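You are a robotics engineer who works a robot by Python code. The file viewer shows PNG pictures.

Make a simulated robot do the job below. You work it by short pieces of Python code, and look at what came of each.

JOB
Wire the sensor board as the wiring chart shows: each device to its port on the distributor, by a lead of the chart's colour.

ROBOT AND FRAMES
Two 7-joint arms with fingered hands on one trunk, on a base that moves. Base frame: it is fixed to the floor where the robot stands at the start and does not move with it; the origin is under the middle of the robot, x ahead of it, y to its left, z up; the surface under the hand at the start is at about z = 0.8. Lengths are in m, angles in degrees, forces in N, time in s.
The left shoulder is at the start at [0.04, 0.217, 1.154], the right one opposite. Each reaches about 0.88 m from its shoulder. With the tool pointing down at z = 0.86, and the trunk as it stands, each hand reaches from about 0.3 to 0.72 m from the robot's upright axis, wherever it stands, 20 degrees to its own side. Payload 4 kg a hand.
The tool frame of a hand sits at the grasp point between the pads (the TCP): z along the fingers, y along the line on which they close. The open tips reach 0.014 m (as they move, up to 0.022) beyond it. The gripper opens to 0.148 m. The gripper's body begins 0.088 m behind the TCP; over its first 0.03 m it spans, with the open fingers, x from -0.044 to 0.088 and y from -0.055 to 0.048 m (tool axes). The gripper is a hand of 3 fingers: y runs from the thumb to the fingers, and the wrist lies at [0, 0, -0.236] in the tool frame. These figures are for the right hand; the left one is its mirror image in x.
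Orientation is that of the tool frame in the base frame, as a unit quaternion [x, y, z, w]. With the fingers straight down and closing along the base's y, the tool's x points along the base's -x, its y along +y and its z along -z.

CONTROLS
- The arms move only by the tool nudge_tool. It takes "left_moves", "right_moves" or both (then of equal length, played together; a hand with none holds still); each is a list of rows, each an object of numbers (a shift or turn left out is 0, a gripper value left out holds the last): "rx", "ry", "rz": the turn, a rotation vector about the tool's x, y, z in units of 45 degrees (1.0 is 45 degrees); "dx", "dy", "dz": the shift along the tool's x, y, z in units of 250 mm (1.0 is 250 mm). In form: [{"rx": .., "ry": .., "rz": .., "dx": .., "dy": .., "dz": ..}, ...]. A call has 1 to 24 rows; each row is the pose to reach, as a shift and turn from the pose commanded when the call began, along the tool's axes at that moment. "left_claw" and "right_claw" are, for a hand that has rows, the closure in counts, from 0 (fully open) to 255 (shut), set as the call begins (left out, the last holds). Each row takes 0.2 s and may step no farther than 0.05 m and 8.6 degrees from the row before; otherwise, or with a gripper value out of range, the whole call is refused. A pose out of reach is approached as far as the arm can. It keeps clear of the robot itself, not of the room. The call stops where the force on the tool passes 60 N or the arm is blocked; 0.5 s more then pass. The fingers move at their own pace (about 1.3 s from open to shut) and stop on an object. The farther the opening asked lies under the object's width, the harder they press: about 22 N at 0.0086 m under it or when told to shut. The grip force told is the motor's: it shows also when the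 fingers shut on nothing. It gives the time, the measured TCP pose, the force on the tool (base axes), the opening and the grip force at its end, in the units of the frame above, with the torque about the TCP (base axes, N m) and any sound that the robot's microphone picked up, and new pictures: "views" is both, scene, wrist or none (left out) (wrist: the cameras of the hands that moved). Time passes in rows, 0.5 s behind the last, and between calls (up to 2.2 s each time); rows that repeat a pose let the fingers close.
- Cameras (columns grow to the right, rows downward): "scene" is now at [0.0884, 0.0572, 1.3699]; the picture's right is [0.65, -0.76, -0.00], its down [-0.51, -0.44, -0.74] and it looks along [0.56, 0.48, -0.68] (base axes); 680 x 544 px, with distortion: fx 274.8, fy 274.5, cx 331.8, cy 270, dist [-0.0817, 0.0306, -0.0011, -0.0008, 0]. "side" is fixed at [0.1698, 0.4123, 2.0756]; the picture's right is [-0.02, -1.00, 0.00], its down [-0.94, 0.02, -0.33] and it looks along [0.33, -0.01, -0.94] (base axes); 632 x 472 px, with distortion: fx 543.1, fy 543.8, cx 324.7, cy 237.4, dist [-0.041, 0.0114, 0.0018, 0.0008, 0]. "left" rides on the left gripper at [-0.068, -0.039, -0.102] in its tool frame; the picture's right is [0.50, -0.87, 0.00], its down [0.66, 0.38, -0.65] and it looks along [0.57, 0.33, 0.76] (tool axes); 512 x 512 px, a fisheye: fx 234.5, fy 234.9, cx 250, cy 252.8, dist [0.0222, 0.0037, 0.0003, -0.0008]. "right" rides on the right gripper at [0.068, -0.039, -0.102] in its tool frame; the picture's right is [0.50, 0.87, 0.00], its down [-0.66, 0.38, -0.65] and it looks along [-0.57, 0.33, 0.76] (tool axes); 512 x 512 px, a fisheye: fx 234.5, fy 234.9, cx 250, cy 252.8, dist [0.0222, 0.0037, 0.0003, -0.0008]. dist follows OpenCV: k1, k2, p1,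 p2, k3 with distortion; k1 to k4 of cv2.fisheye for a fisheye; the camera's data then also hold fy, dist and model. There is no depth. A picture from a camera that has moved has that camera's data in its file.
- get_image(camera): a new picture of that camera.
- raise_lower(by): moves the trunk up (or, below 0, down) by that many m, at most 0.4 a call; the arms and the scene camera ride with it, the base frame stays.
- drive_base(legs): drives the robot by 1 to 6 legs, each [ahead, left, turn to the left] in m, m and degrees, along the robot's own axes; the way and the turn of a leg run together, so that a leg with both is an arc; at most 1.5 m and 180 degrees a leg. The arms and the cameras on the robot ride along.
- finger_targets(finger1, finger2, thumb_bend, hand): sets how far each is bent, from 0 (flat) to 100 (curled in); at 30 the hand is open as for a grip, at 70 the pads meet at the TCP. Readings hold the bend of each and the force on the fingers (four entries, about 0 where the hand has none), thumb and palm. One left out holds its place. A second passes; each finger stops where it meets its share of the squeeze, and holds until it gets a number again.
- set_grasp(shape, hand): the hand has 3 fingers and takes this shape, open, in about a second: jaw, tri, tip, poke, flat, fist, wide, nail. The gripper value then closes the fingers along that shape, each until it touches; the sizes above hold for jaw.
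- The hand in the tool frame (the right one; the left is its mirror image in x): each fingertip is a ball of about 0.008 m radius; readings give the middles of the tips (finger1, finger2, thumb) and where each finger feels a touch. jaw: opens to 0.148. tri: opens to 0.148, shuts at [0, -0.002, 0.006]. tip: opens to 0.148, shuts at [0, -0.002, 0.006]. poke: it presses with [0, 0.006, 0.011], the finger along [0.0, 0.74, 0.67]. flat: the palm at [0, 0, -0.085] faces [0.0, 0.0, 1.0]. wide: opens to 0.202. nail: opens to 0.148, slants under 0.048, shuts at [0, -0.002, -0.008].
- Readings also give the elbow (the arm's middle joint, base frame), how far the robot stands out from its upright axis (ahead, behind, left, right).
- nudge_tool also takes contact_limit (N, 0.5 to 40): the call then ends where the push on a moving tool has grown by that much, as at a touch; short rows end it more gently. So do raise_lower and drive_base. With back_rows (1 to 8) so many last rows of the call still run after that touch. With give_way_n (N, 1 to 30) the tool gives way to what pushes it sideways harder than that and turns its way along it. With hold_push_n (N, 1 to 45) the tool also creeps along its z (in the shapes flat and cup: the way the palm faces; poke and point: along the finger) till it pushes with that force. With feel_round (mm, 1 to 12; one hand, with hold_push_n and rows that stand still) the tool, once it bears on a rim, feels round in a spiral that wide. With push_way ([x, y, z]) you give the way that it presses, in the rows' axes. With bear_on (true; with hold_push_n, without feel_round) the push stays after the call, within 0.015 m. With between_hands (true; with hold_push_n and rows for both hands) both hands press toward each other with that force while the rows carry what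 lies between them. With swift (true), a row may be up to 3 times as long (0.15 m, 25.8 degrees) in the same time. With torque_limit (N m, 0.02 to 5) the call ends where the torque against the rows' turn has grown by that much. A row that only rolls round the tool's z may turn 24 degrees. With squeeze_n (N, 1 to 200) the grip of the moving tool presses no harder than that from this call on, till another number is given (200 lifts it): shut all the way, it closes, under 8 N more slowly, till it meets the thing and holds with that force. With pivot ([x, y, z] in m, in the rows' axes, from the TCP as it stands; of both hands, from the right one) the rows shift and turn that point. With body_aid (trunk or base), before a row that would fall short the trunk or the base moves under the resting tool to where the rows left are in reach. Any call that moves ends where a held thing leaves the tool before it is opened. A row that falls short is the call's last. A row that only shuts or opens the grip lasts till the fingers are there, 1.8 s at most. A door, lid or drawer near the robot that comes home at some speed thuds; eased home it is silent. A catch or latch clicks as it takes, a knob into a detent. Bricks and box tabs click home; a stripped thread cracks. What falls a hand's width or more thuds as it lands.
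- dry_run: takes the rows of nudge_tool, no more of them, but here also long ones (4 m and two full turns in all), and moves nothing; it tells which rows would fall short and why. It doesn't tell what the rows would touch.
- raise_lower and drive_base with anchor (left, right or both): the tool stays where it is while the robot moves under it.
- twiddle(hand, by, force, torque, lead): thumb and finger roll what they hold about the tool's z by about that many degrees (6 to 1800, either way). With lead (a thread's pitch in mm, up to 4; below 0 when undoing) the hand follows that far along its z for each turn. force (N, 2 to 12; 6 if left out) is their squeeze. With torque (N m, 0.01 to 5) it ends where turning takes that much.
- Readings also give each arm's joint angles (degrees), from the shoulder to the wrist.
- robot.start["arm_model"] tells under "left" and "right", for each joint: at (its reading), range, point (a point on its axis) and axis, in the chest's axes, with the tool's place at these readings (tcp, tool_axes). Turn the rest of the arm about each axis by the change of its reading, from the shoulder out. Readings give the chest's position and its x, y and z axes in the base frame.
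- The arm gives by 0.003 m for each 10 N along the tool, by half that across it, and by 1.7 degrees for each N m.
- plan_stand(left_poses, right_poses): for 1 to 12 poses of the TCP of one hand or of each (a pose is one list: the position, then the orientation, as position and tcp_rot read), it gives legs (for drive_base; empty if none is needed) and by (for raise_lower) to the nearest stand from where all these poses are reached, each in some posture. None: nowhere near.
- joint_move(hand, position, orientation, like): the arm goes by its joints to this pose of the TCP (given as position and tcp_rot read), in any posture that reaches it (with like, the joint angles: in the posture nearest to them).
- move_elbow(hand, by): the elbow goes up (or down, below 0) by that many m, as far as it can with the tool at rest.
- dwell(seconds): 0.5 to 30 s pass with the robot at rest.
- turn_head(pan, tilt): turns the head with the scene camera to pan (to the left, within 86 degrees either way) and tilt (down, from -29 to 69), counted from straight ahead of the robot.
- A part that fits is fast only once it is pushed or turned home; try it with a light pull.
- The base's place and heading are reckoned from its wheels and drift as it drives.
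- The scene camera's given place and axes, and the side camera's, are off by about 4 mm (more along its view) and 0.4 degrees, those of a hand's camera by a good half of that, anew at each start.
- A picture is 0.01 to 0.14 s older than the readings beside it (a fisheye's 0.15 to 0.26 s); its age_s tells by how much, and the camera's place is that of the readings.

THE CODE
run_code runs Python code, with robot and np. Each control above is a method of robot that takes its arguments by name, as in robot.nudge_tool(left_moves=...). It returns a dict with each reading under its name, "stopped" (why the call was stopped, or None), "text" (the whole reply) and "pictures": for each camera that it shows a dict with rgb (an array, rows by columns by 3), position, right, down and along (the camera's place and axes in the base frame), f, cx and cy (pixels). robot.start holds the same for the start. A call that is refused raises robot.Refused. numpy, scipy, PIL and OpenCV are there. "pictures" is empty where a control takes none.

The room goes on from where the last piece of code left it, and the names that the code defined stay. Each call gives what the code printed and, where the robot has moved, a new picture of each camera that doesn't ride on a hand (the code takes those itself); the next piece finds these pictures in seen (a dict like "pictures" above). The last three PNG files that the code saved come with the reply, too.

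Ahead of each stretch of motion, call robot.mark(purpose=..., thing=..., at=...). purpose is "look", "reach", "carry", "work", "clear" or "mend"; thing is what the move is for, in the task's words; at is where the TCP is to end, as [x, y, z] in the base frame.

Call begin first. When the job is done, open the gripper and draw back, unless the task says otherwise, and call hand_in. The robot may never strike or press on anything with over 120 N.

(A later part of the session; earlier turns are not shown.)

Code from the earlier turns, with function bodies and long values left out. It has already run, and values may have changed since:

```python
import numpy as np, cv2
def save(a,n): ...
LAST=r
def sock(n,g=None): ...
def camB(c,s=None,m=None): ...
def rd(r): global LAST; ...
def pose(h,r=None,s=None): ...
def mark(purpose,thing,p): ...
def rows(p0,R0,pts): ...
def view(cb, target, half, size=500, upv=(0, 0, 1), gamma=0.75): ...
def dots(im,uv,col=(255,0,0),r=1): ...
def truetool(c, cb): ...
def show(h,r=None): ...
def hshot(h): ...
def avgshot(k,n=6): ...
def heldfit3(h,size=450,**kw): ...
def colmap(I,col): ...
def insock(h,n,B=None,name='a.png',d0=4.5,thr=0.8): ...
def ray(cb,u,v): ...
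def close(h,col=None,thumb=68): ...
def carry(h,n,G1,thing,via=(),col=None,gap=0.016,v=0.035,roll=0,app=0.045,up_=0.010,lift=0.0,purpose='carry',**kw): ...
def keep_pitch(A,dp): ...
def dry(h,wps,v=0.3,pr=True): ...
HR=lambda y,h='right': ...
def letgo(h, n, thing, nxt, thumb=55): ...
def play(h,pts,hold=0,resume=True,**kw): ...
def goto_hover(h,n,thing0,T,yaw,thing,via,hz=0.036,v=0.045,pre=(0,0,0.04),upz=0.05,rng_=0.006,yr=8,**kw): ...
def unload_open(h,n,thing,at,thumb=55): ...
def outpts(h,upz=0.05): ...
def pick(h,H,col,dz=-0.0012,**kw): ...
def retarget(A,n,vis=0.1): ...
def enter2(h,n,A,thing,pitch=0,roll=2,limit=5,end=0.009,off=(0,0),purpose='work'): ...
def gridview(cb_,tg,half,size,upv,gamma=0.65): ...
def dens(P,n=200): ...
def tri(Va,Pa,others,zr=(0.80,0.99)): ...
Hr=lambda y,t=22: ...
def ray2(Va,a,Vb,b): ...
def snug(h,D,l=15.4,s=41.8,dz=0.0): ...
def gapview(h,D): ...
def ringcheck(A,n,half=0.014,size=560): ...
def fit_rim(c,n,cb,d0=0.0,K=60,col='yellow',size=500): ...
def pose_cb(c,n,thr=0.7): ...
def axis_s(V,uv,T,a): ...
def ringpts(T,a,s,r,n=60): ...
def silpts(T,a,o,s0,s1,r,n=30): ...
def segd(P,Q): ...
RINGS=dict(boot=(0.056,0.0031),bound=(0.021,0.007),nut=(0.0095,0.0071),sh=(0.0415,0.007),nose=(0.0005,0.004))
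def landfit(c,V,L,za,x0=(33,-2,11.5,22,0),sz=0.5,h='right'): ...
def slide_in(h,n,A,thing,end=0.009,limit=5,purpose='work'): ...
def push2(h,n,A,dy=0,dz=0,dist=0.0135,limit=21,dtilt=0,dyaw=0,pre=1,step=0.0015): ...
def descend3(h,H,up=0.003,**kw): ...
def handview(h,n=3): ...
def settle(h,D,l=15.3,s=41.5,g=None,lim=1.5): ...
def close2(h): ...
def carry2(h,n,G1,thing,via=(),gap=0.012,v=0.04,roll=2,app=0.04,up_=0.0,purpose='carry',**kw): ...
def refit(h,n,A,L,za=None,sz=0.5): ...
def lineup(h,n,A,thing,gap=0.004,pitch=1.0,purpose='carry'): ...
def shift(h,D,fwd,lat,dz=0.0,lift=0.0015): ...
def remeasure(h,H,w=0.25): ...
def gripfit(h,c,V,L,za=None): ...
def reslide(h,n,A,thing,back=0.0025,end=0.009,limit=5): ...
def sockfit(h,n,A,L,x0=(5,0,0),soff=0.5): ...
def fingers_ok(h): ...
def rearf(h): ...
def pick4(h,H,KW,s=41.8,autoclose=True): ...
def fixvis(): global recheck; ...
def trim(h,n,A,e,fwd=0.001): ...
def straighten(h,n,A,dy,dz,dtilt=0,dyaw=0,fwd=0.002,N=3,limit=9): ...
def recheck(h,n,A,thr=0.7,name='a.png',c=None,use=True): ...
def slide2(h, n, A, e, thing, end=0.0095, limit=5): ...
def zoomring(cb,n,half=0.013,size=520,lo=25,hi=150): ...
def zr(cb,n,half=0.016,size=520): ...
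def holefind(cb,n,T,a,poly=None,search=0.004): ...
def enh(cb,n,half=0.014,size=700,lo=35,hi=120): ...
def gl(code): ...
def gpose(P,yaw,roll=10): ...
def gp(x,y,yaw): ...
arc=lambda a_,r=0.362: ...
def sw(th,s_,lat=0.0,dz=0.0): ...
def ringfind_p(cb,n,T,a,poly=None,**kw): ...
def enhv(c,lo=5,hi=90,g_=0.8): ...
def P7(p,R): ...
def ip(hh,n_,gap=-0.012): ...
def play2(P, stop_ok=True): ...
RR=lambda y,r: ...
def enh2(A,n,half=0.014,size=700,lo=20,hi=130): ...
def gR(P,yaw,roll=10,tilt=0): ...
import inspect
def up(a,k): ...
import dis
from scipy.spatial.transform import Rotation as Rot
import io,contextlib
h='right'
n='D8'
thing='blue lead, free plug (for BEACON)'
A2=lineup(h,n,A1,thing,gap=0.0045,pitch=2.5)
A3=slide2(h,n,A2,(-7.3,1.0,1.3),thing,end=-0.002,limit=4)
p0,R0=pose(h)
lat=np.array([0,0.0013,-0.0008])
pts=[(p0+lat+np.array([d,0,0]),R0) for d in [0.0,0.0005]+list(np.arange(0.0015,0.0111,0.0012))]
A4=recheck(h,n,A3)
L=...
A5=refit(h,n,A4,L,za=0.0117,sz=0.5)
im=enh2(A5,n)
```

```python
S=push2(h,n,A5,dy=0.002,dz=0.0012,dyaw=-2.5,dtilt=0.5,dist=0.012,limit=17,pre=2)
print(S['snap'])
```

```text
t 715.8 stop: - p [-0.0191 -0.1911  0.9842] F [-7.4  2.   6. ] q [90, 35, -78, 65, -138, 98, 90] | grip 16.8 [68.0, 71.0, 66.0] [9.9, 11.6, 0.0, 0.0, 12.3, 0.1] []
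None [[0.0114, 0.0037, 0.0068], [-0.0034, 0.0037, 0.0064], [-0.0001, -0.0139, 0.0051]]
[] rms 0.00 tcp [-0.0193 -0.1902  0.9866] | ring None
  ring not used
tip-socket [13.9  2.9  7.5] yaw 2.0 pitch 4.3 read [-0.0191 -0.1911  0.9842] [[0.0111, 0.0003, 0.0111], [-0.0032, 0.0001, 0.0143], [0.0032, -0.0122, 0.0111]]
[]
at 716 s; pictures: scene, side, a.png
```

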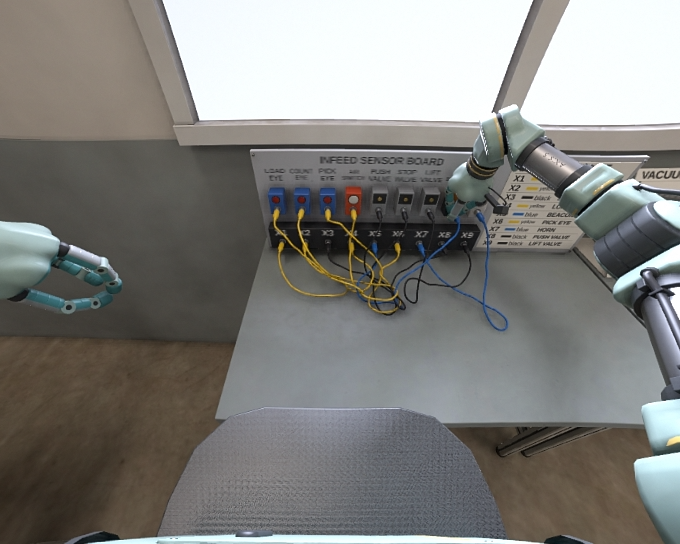

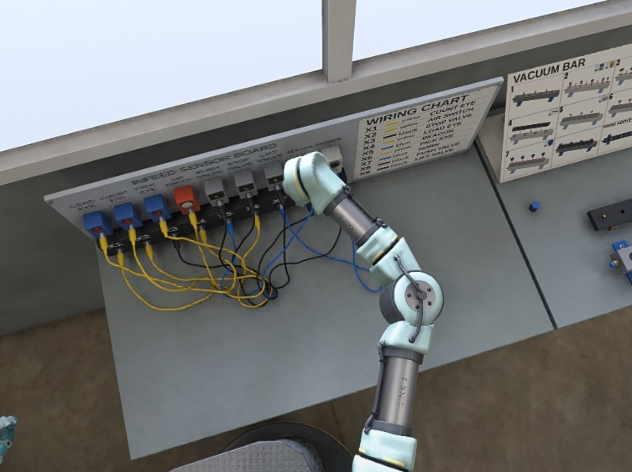

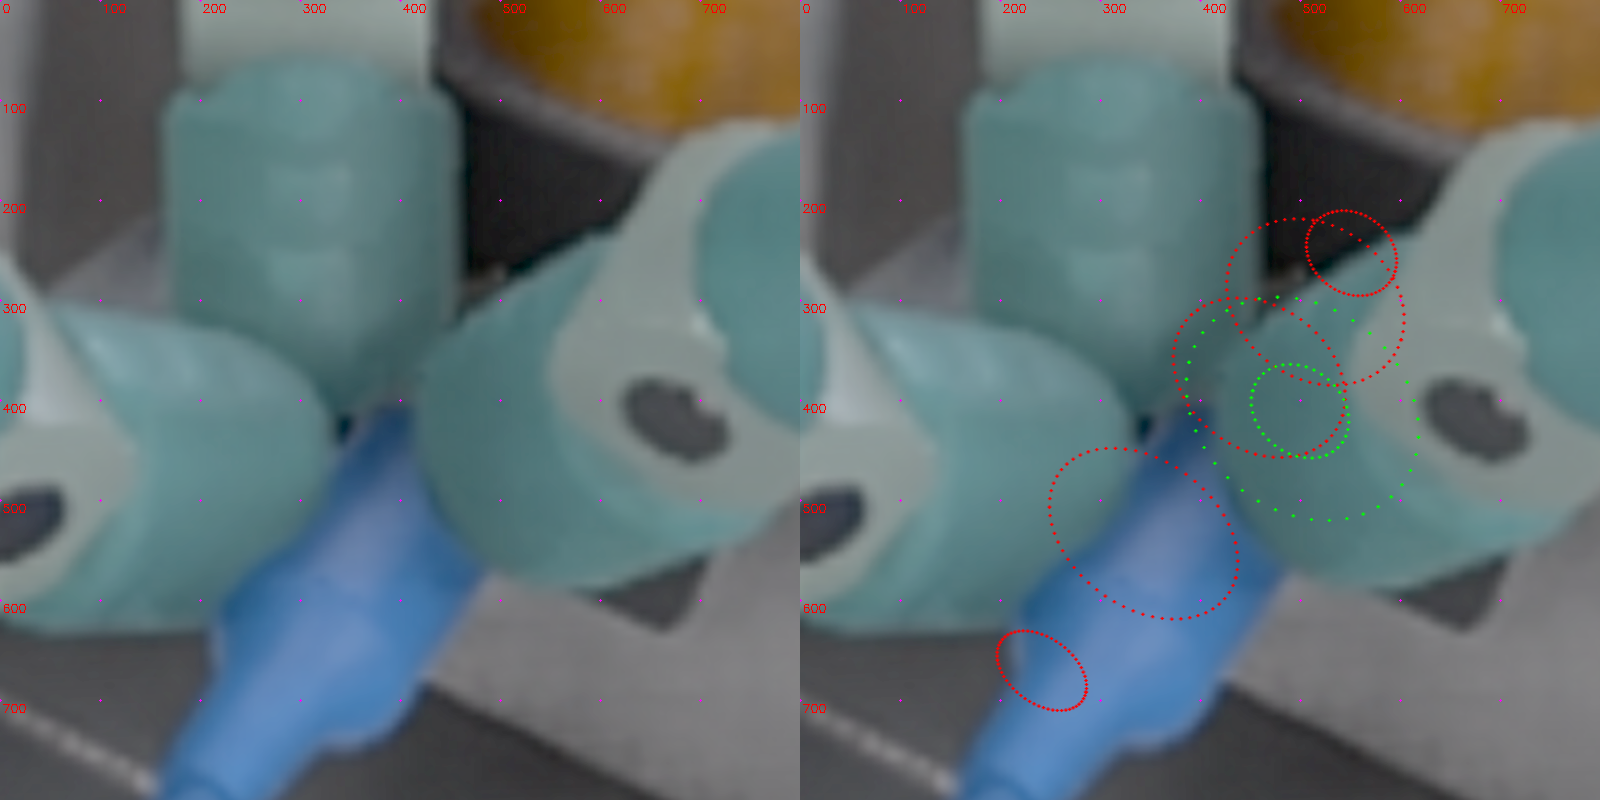

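```python
c3=hshot(h)
print(LAST['text'][LAST['text'].find('right_position'):LAST['text'].find('right_elbow')])
save(up(np.asarray(c3['rgb']).astype(np.uint8)[::-1,::-1][150:400,130:380].copy(),4),'hr.png')
cs=avgshot('scene',16); save(up(np.asarray(cs['rgb']).astype(np.uint8)[175:265,415:505],11),'sc.png')
cl=hshot('left'); save(up(np.asarray(cl['rgb']).astype(np.uint8),1.8),'hl.png')
```

```text
right_position: [0.6831, 0.4577, 0.9842]
right_tcp_rot: [-0.128, 0.972, 0.01, 0.197]
right_force: [-7.7, -0.1, 6.0]
right_torque: [0.06, -0.11, 0.07]
right_width: 0.0061
right_grasp_force: 16.8
right_shape: fingers
right_bend: [68.0, 71.0, 66.0]
right_finger forces: [9.9, 11.6, 0.0, 0.0, 12.3, 0.1]
right_fingertips: [[0.0114, 0.0037, 0.0068], [-0.0034, 0.0037, 0.0064], [-0.0001, -0.0139, 0.0051]]
right_touch: [[0.0111, 0.0003, 0.0111], [-0.0032, 0.0001, 0.0143], [0.0032, -0.0122, 0.0111]]
right_joint angles: [89.8, 35.4, -78.3, 64.6, -137.7, 97.8, 90.0]

at 716 s; pictures: hr.png, sc.png, hl.png
```

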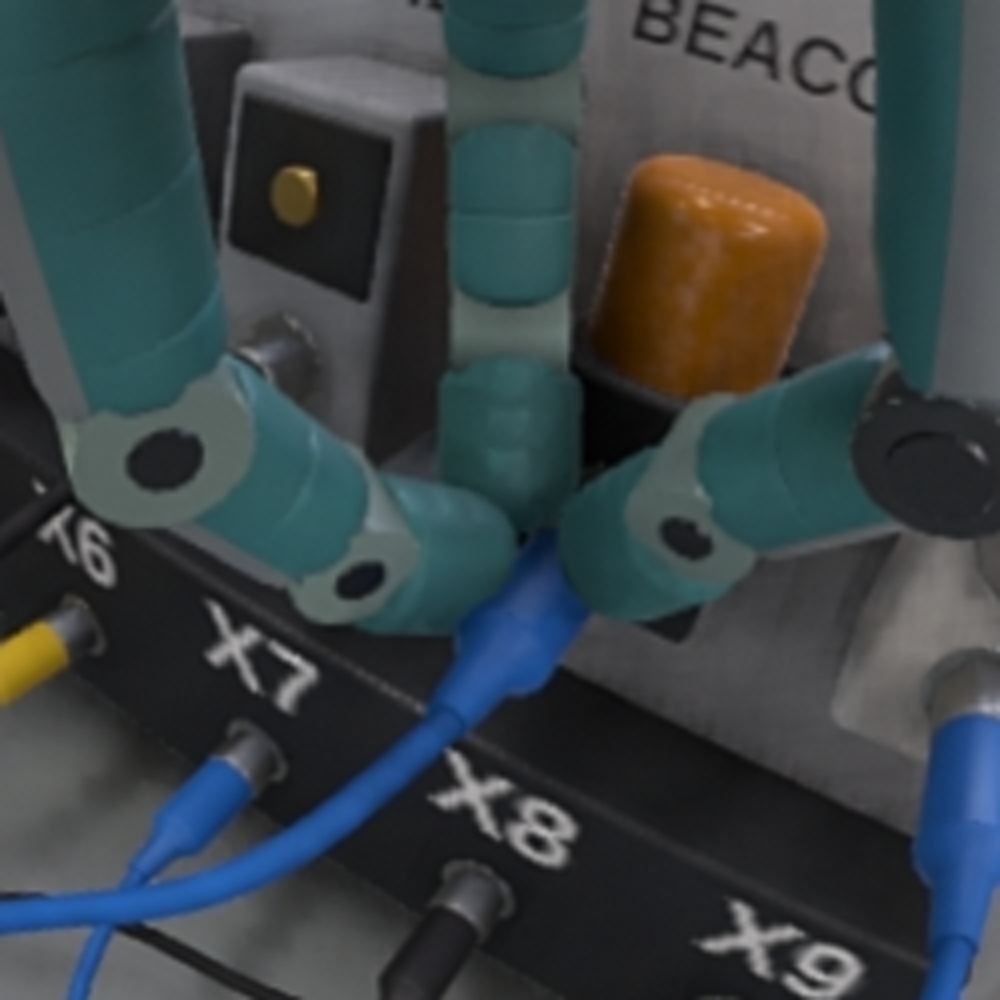

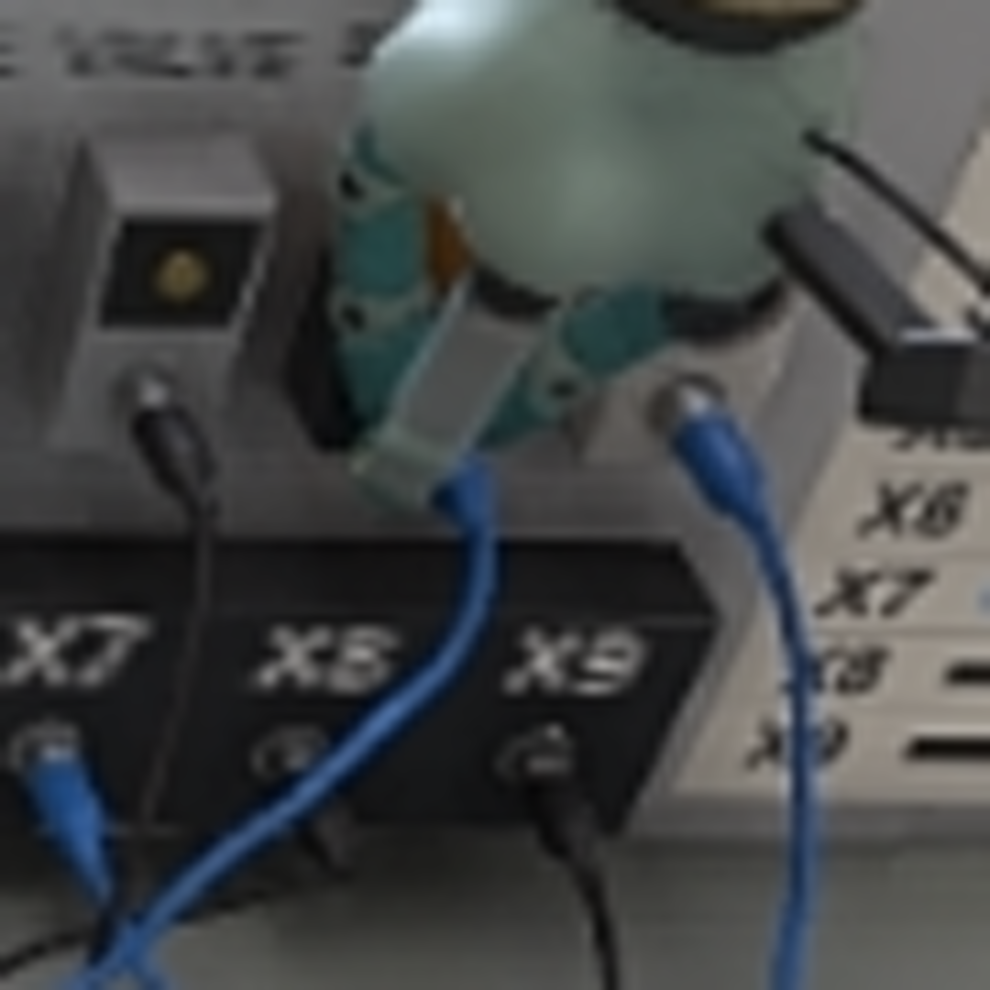

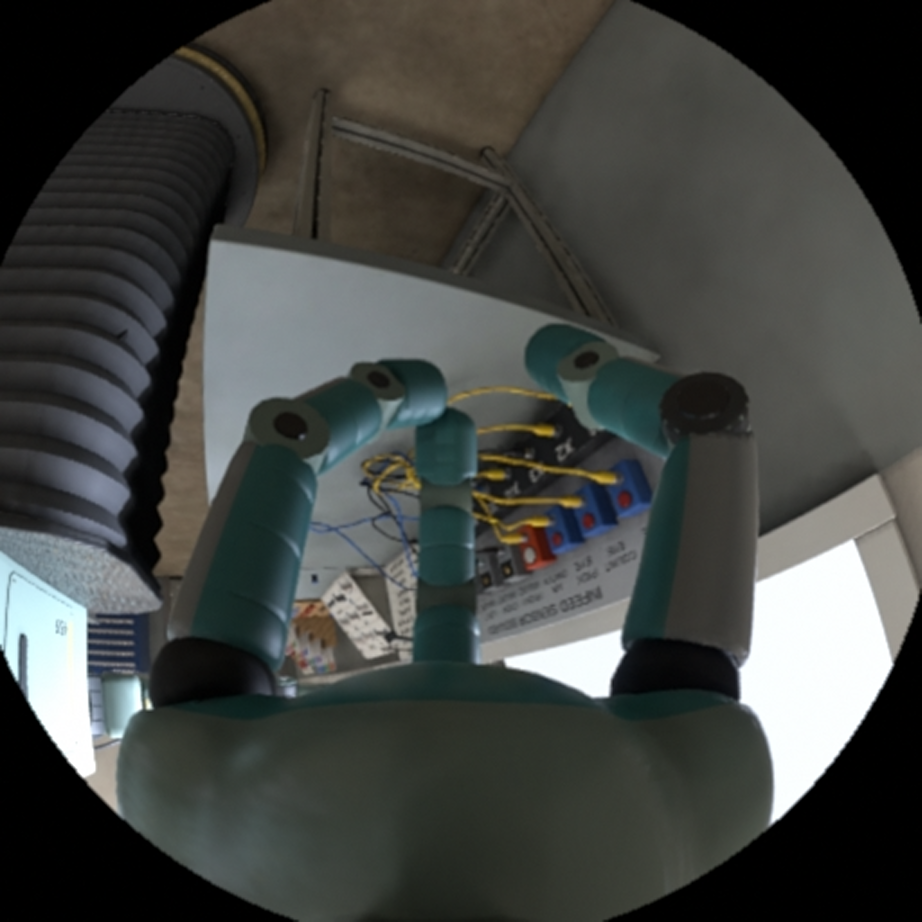

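```python
def src(f):
    b=io.StringIO()
    with contextlib.redirect_stdout(b): dis.dis(f)
    return ' '.join(l.split('(',1)[-1].rstrip(')') for l in b.getvalue().splitlines() if '(' in l).replace(' + NULL|self','').replace(' + NULL','')
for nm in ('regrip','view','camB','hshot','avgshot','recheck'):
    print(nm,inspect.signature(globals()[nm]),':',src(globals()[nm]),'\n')
```

```text
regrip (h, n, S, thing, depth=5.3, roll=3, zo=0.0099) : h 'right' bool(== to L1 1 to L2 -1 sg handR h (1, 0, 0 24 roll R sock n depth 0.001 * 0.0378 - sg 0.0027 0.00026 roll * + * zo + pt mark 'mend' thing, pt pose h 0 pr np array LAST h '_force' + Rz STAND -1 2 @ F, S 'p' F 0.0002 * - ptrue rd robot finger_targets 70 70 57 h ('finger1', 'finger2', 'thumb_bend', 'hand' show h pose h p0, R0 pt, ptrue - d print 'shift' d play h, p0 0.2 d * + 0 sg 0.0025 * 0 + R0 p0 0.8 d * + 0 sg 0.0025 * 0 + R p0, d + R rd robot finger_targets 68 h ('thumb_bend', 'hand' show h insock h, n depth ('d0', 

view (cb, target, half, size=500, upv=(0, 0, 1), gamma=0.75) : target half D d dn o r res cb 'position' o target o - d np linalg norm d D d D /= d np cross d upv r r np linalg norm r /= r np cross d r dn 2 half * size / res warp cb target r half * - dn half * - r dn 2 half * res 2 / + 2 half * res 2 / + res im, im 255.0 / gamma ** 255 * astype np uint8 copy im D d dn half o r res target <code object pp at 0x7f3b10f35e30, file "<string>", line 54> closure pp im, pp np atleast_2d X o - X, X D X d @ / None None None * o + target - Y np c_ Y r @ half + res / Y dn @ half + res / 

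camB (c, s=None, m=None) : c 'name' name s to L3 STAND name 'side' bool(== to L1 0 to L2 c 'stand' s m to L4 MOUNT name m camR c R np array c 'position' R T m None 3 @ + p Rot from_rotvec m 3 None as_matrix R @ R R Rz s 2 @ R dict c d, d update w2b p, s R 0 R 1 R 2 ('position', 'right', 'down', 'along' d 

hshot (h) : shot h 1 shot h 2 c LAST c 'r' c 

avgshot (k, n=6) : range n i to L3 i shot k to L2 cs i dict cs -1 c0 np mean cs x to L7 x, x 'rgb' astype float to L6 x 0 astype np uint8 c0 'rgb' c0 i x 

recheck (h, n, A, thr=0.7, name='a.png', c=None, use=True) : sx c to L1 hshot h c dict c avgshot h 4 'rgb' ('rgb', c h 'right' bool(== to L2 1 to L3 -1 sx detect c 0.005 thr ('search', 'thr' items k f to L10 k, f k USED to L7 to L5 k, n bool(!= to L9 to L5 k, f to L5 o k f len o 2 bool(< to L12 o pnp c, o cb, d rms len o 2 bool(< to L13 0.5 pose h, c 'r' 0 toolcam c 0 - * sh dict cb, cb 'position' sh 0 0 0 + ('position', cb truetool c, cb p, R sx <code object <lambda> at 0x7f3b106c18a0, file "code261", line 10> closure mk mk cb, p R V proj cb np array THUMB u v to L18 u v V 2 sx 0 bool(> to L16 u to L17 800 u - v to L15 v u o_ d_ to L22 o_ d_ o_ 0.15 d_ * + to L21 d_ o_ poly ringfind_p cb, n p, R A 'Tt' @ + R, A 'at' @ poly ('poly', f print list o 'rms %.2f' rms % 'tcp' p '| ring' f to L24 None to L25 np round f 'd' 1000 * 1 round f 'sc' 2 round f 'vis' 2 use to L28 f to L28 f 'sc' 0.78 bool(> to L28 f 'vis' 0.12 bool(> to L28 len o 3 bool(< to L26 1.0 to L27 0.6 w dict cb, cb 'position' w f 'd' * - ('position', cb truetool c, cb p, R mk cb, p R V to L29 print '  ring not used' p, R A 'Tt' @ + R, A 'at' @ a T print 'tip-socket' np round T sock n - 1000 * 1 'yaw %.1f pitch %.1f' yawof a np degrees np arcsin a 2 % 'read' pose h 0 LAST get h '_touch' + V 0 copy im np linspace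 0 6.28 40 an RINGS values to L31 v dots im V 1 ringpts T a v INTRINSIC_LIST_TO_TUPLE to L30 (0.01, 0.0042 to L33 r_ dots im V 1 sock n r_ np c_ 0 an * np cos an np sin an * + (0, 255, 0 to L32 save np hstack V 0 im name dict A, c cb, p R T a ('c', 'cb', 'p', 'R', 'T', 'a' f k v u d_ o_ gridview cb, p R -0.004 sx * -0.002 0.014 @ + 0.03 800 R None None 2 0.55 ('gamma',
at 716 s; pictures: none, as the robot has not moved
```

```python
shots=[hshot(h) for _ in range(8)]
cbs=[camB(c_i) for c_i in shots]
P_=np.array([c_i['position'] for c_i in cbs]); print(P_.mean(0),P_.std(0))
cbm=dict(cbs[-1]); cbm['position']=P_.mean(0)
Rm=Rot.from_matrix([np.array([c_i['right'],c_i['down'],c_i['along']]).T for c_i in cbs]).mean().as_matrix()
cbm['right'],cbm['down'],cbm['along']=Rm[:,0],Rm[:,1],Rm[:,2]
cbm['rgb']=np.mean([c_i['rgb'].astype(float) for c_i in shots],0).astype(np.uint8)
s8=sock('D8')
Vm=gridview(cbm,s8+np.array([-0.024,0,0]),0.032,1000,np.array([0,0,1.0]),gamma=0.55)
im=Vm[0].copy()
th=np.linspace(0,6.283,48)
for r_ in (0.01,0.0042): dots(im,Vm[1](s8+r_*np.c_[0*th,np.cos(th),np.sin(th)]),(0,255,0))
save(im,'w.png')
Vw=view(cbm,s8+np.array([0,0,-0.03]),0.13,1100,gamma=0.6); im=Vw[0].copy()
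for k in ('D7','D8','D9','X7','X8','X9','X6'):
    dots(im,Vw[1](sock(k)+0.01*np.c_[0*th,np.cos(th),np.sin(th)]),(0,255,0))
save(im,'w2.png')
print(RINGS)
```

```text
[-0.1223 -0.227   1.0554] [0. 0. 0.]
{'boot': (0.056, 0.0031), 'bound': (0.021, 0.007), 'nut': (0.0092, 0.0076), 'sh': (0.0415, 0.007), 'nose': (0.0005, 0.004)}
at 716 s; pictures: w.png, w2.png
```

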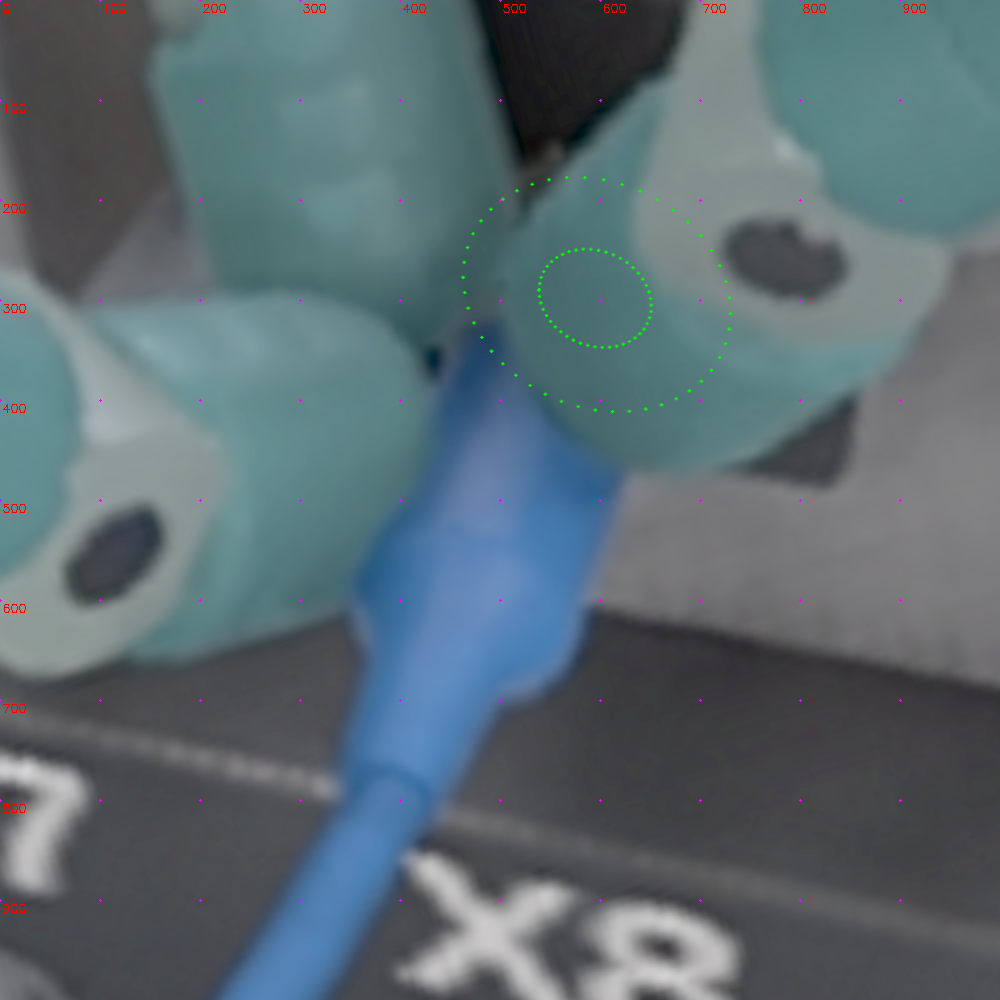

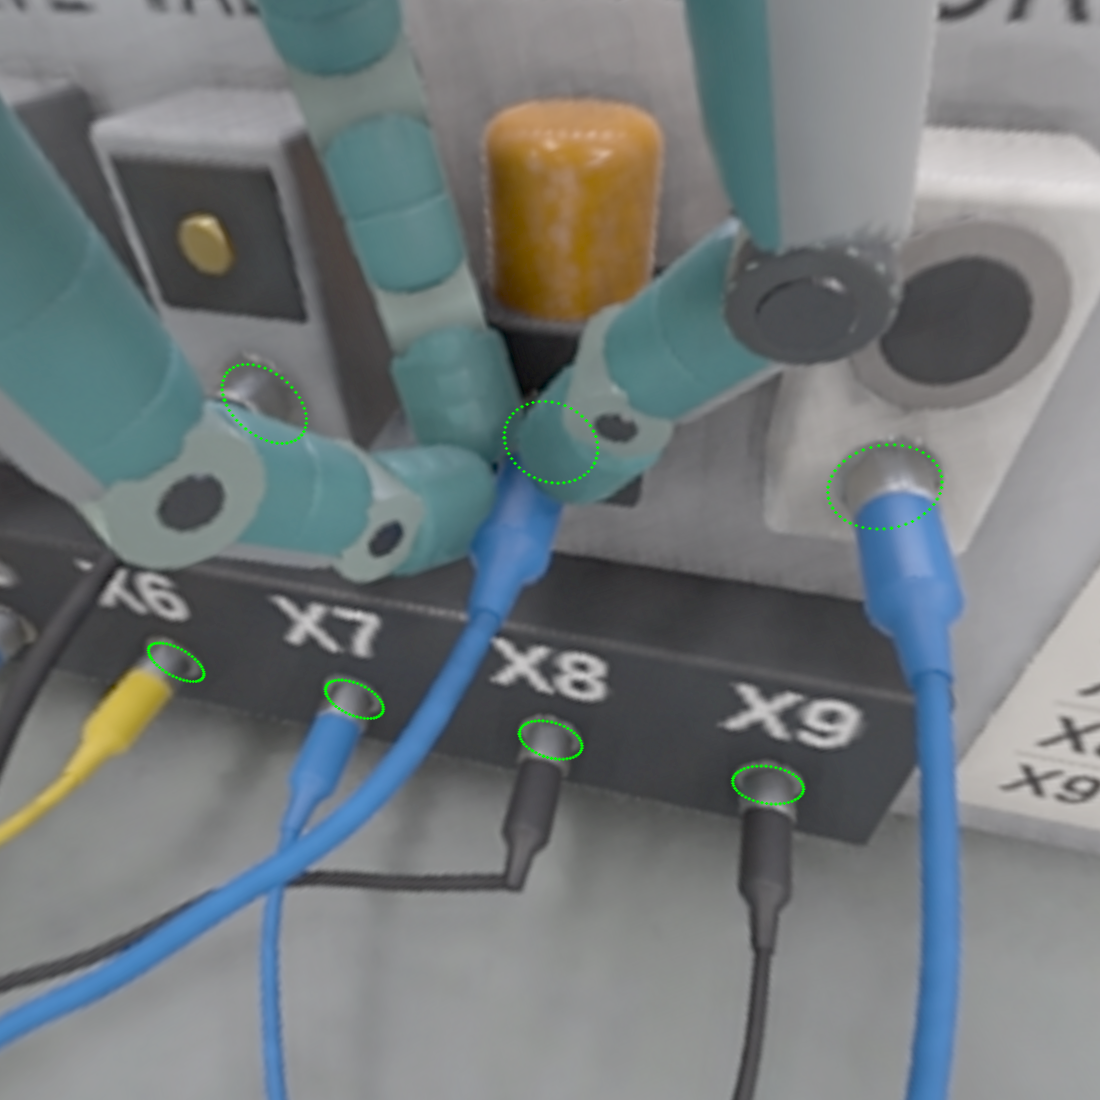

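```python
from scipy.optimize import least_squares
def ring3(T,a,s,r,N=240):
    u=np.cross(a,[0,0,1.]); u/=np.linalg.norm(u); w=np.cross(a,u); t=np.linspace(0,2*np.pi,N)
    return T-a*s+r*(np.cos(t)[:,None]*u+np.sin(t)[:,None]*w)
def pdist(P,C):
    A_=C[:-1][None];B_=C[1:][None];P=np.array(P,float)[:,None]
    t=np.clip(((P-A_)*(B_-A_)).sum(-1)/(((B_-A_)**2).sum(-1)+1e-9),0,1)
    return np.linalg.norm(P-(A_+t[...,None]*(B_-A_)),axis=-1).min(1)
Lw=dict(boot=[(343,785),(360,770),(388,765),(415,777),(433,798)],sh=[(505,703),(540,695),(570,665),(353,603),(362,562),(470,535)],bound=[(475,325),(498,321)])
def model(x):
    d,yw,pt,dy,dz=x
    a=np.array([np.cos(np.radians(pt))*np.cos(np.radians(yw)),np.cos(np.radians(pt))*np.sin(np.radians(yw)),np.sin(np.radians(pt))])
    T=s8+np.array([0.002,dy/1000,dz/1000])+a*(d/1000-0.002)
    return T,a
def res(x):
    T,a=model(x); o=[]
    for k,P in Lw.items(): o+=list(pdist(P,Vm[1](ring3(T,a,*RINGS[k])))/4)
    o+=[(x[3]+0.3)/0.7,(x[4]-2)/0.5]
    return o
for x0 in ([5,0,3,0,2],[3,2,8,0,2],[8,0,0,0,2]):
    f_=least_squares(res,x0); J=f_.jac
    print(np.round(f_.x,1),round(f_.cost,1),np.round(np.sqrt(np.diag(np.linalg.inv(J.T@J))),1))
T_,a_=model(f_.x); im=Vm[0].copy()
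for k in RINGS: dots(im,Vm[1](ring3(T_,a_,*RINGS[k],N=60)),(255,0,0))
dots(im,Vm[1](s8+np.array([0,f_.x[3],f_.x[4]])/1000+0.01*np.c_[0*th,np.cos(th),np.sin(th)]),(0,255,0))
save(im,'w.png')
p0,R0=pose(h)
print('tips board',[np.round((p0+R0@np.array(t)-s8)*1000,1) for t in LAST['right_fingertips']])
print('touch board',[np.round((p0+R0@np.array(t)-s8)*1000,1) for t in LAST['right_touch']])
print(np.round(R0,3))
```

```text
[5.8 2.  3.5 0.1 2.5] 4.2 [0.7 0.6 0.8 0.4 0.4]
[5.8 2.  3.5 0.1 2.5] 4.2 [0.7 0.6 0.8 0.4 0.4]
[ 5.1  3.8 -3.5  0.5  0.3] 124.1 [0.9 0.7 0.9 0.5 0.4]
tips board [array([-27. ,  10.1,   2.4]), array([-13.5,  10.1,   8.5]), array([-17.3,  -7.4,   9. ])]
touch board [array([-25.1,   6.6,  -1.3]), array([-10.7,   6.2,   1.3]), array([-18. ,  -5.9,   2.1])]
[[-0.923  0.019  0.385]
 [ 0.005  0.999 -0.036]
 [-0.385 -0.031 -0.922]]
at 716 s; pictures: w.png
```

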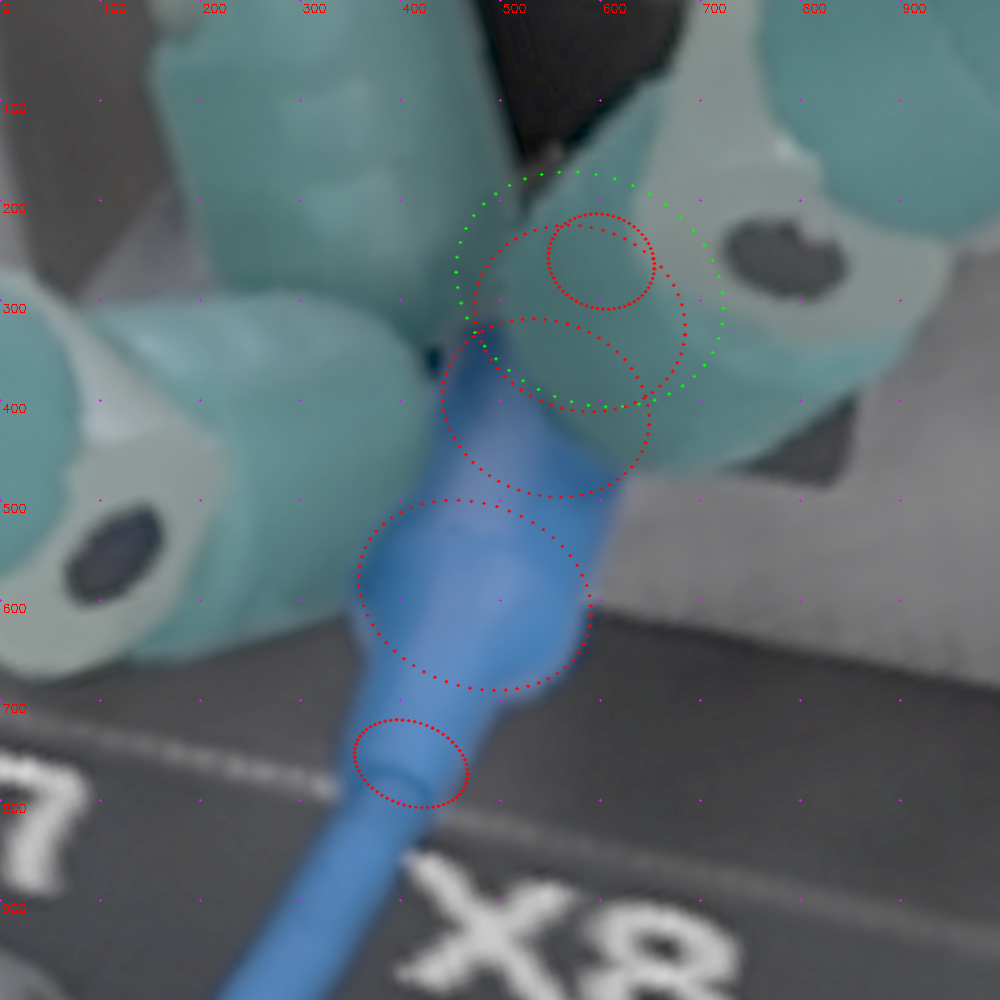

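```python
p0,R0=pose(h)
tgt=s8+np.array([-0.032,0.002,0.0065])
mark('mend',thing,tgt)
pts=[(p0+np.array([-0.0015,0,0]),R0),(p0+np.array([-0.003,0,0]),R0)]
r=rd(robot.nudge_tool(right_moves=rows(p0,R0,pts))); show(h)
r=rd(robot.finger_targets(thumb_bend=57,hand=h)); show(h)
print(LAST['right_fingertips'],LAST.get('right_touch'))
def wview(N=6):
    shots=[hshot(h) for _ in range(N)]
    cb=camB(shots[-1]); cb['rgb']=np.mean([c_i['rgb'].astype(float) for c_i in shots],0).astype(np.uint8)
    V_=gridview(cb,s8+np.array([-0.024,0,0]),0.032,1000,np.array([0,0,1.0]),gamma=0.55)
    im=V_[0].copy()
    for r_ in (0.01,): dots(im,V_[1](s8+r_*np.c_[0*th,np.cos(th),np.sin(th)]),(0,255,0))
    save(im,'w.png'); return cb,V_,shots[-1]
cbm,Vm,cl_=wview()
```

```text
t 716.6 stop: - p [-0.0197 -0.1912  0.9858] F [-2.7  0.8  5.1] q [90, 36, -78, 65, -138, 98, 90] | grip 15.9 [68.0, 71.0, 67.0] [9.1, 8.9, 0.1, 0.1, 13.0, 0.1] []
t 717.9 stop: - p [-0.021  -0.1915  0.9843] F [-4.9  1.4  3.5] q [90, 36, -78, 66, -138, 98, 91] | grip 4.8 [70.0, 70.0, 56.0] [3.7, 7.1, 0.0, 0.0, 0.1, 0.1] []
[[0.0081, 0.0047, 0.0058], [-0.0067, 0.003, 0.0062], [-0.0003, -0.0342, 0.0056]] [[0.0079, -0.0003, 0.013], [-0.0197, 0.0077, 0.0013], None]
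at 718 s; pictures: scene, side, w.png
```

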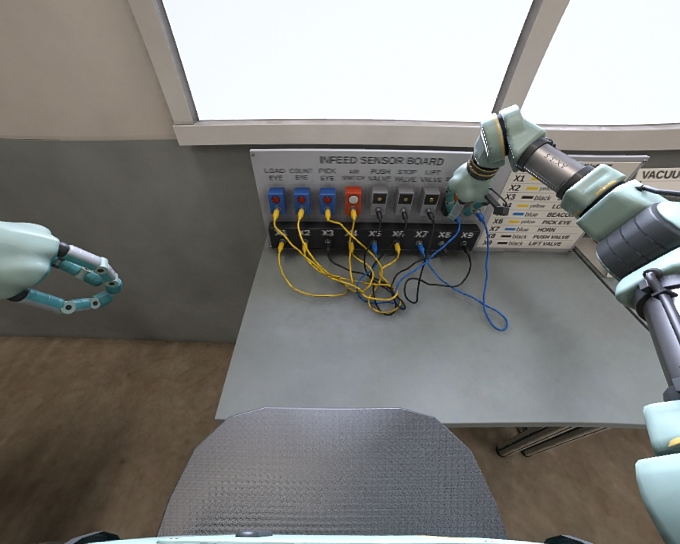

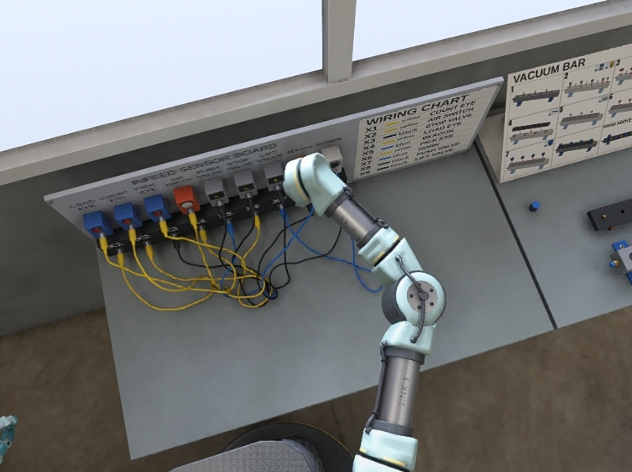

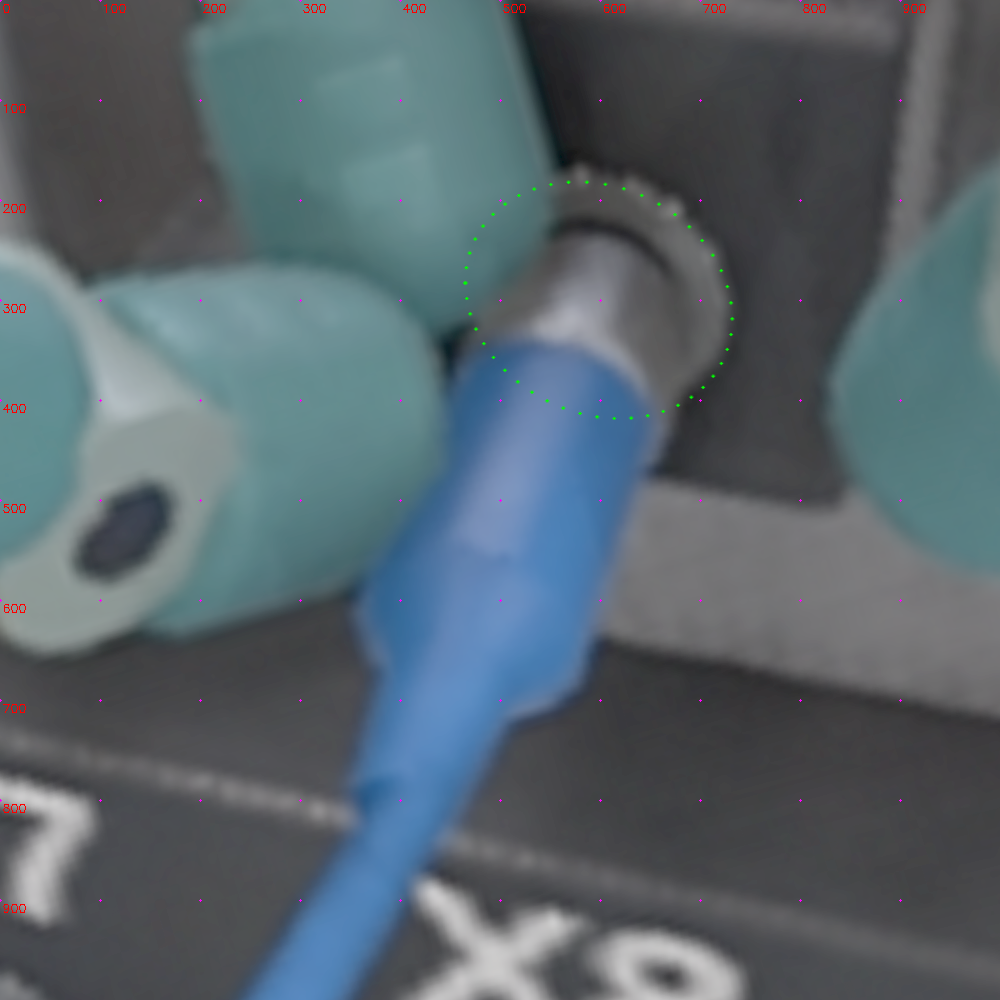

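```python
Lw=dict(boot=[(355,800),(375,782),(402,778)],sh=[(510,722),(550,708),(582,675),(358,615),(370,575),(490,555)],bound=[(490,345),(530,338),(580,345),(625,378),(645,420)],nut=[(560,238),(600,230),(645,245),(680,290)])
def res(x):
    T,a=model(x); o=[]
    for k,P in Lw.items(): o+=list(pdist(P,Vm[1](ring3(T,a,*RINGS[k])))/4)
    o+=[(x[3]+0.2)/0.4,(x[4]-0.7)/0.4]
    return o
fs=[least_squares(res,x0) for x0 in ([5,0,3,0,1],[3,2,8,0,1],[6,2,4,0,0.5])]
for f_ in fs: print(np.round(f_.x,1),round(f_.cost,1),np.round(np.sqrt(np.diag(np.linalg.inv(f_.jac.T@f_.jac))),1))
f_=min(fs,key=lambda q:q.cost)
T_,a_=model(f_.x); im=Vm[0].copy()
for k in RINGS: dots(im,Vm[1](ring3(T_,a_,*RINGS[k],N=60)),(255,0,0))
dots(im,Vm[1](s8+np.array([0,f_.x[3],f_.x[4]])/1000+0.01*np.c_[0*th,np.cos(th),np.sin(th)]),(0,255,0))
save(im,'w.png')
pc,Rc=truetool(cl_,cbm); p0,R0=pose(h)
print('cam-based tcp',pc,'read',p0)
def tipsu(p,R,T,a,tips):
    l=np.cross([0,0,1.],a); l/=np.linalg.norm(l); u=np.cross(a,l)
    return [np.round(1000*np.array([-(p+R@np.array(t)-T)@a,(p+R@np.array(t)-T)@l,(p+R@np.array(t)-T)@u]),1) for t in tips]
print(tipsu(pc,Rc,T_,a_,LAST['right_fingertips']))
print(tipsu(p0,R0,T_,a_,LAST['right_fingertips']))
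```

```text
[5.7 2.8 3.3 0.  1. ] 6.8 [0.6 0.4 0.6 0.2 0.3]
[5.7 2.8 3.3 0.  1. ] 6.8 [0.6 0.4 0.6 0.2 0.3]
[5.7 2.8 3.3 0.  1. ] 6.8 [0.6 0.4 0.6 0.2 0.3]
cam-based tcp [-0.0216 -0.1919  0.9855] read [-0.021  -0.1915  0.9843]
[array([31.6, 11.7,  6.4]), array([17.6,  9.2, 11.1]), array([ 26.4, -27.5,  10.7])]
[array([31.1, 12.1,  5.2]), array([17.1,  9.6,  9.8]), array([ 25.7, -27.1,   9.5])]
at 718 s; pictures: w.png
```

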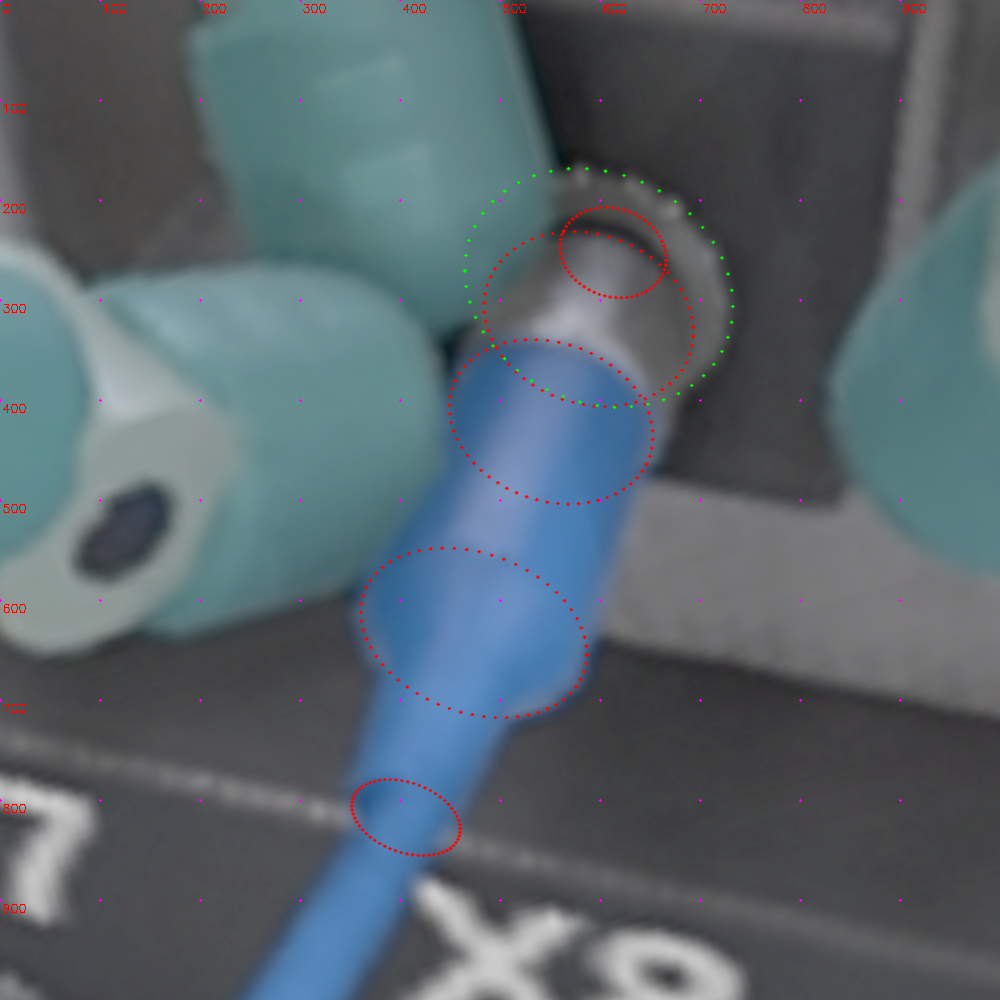

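```python
print(src(close2))
p0,R0=pose(h)
ds=[(-0.002,0.004,0.0005),(-0.005,0.008,0.0),(-0.009,0.0085,-0.003),(-0.013,0.008,-0.006),(-0.0144,0.006,-0.007)]
pts=[(p0+np.array(d_),R0) for d_ in ds]
mark('mend',thing,pts[-1][0])
r=rd(robot.nudge_tool(right_moves=rows(p0,R0,pts))); show(h)
print(LAST['right_fingertips'],LAST.get('right_touch'))
cbm,Vm,cl_=wview()
```

```text
rd robot finger_targets 68 h ('thumb_bend', 'hand' LAST h '_grasp_force' + 17 bool(< to L1 rd robot dwell 0.5 ('seconds', show h print LAST h '_fingertips' + LAST get h '_touch' + 'tz %.4f' touchz h % handview h c, V save V 0 'a.png' c, V
t 719.5 stop: - p [-0.0342 -0.1878  0.9731] F [ 0.7 -0.5 -0.7] q [89, 38, -78, 72, -139, 98, 94] | grip 0.0 [70.0, 70.0, 56.0] [0.0, 0.1, 0.0, 0.2, 0.1, 0.0] []
[[0.0072, 0.0036, 0.0062], [-0.0088, 0.0033, 0.006], [-0.0003, -0.0342, 0.0056]] None
at 719 s; pictures: scene, side, w.png
```

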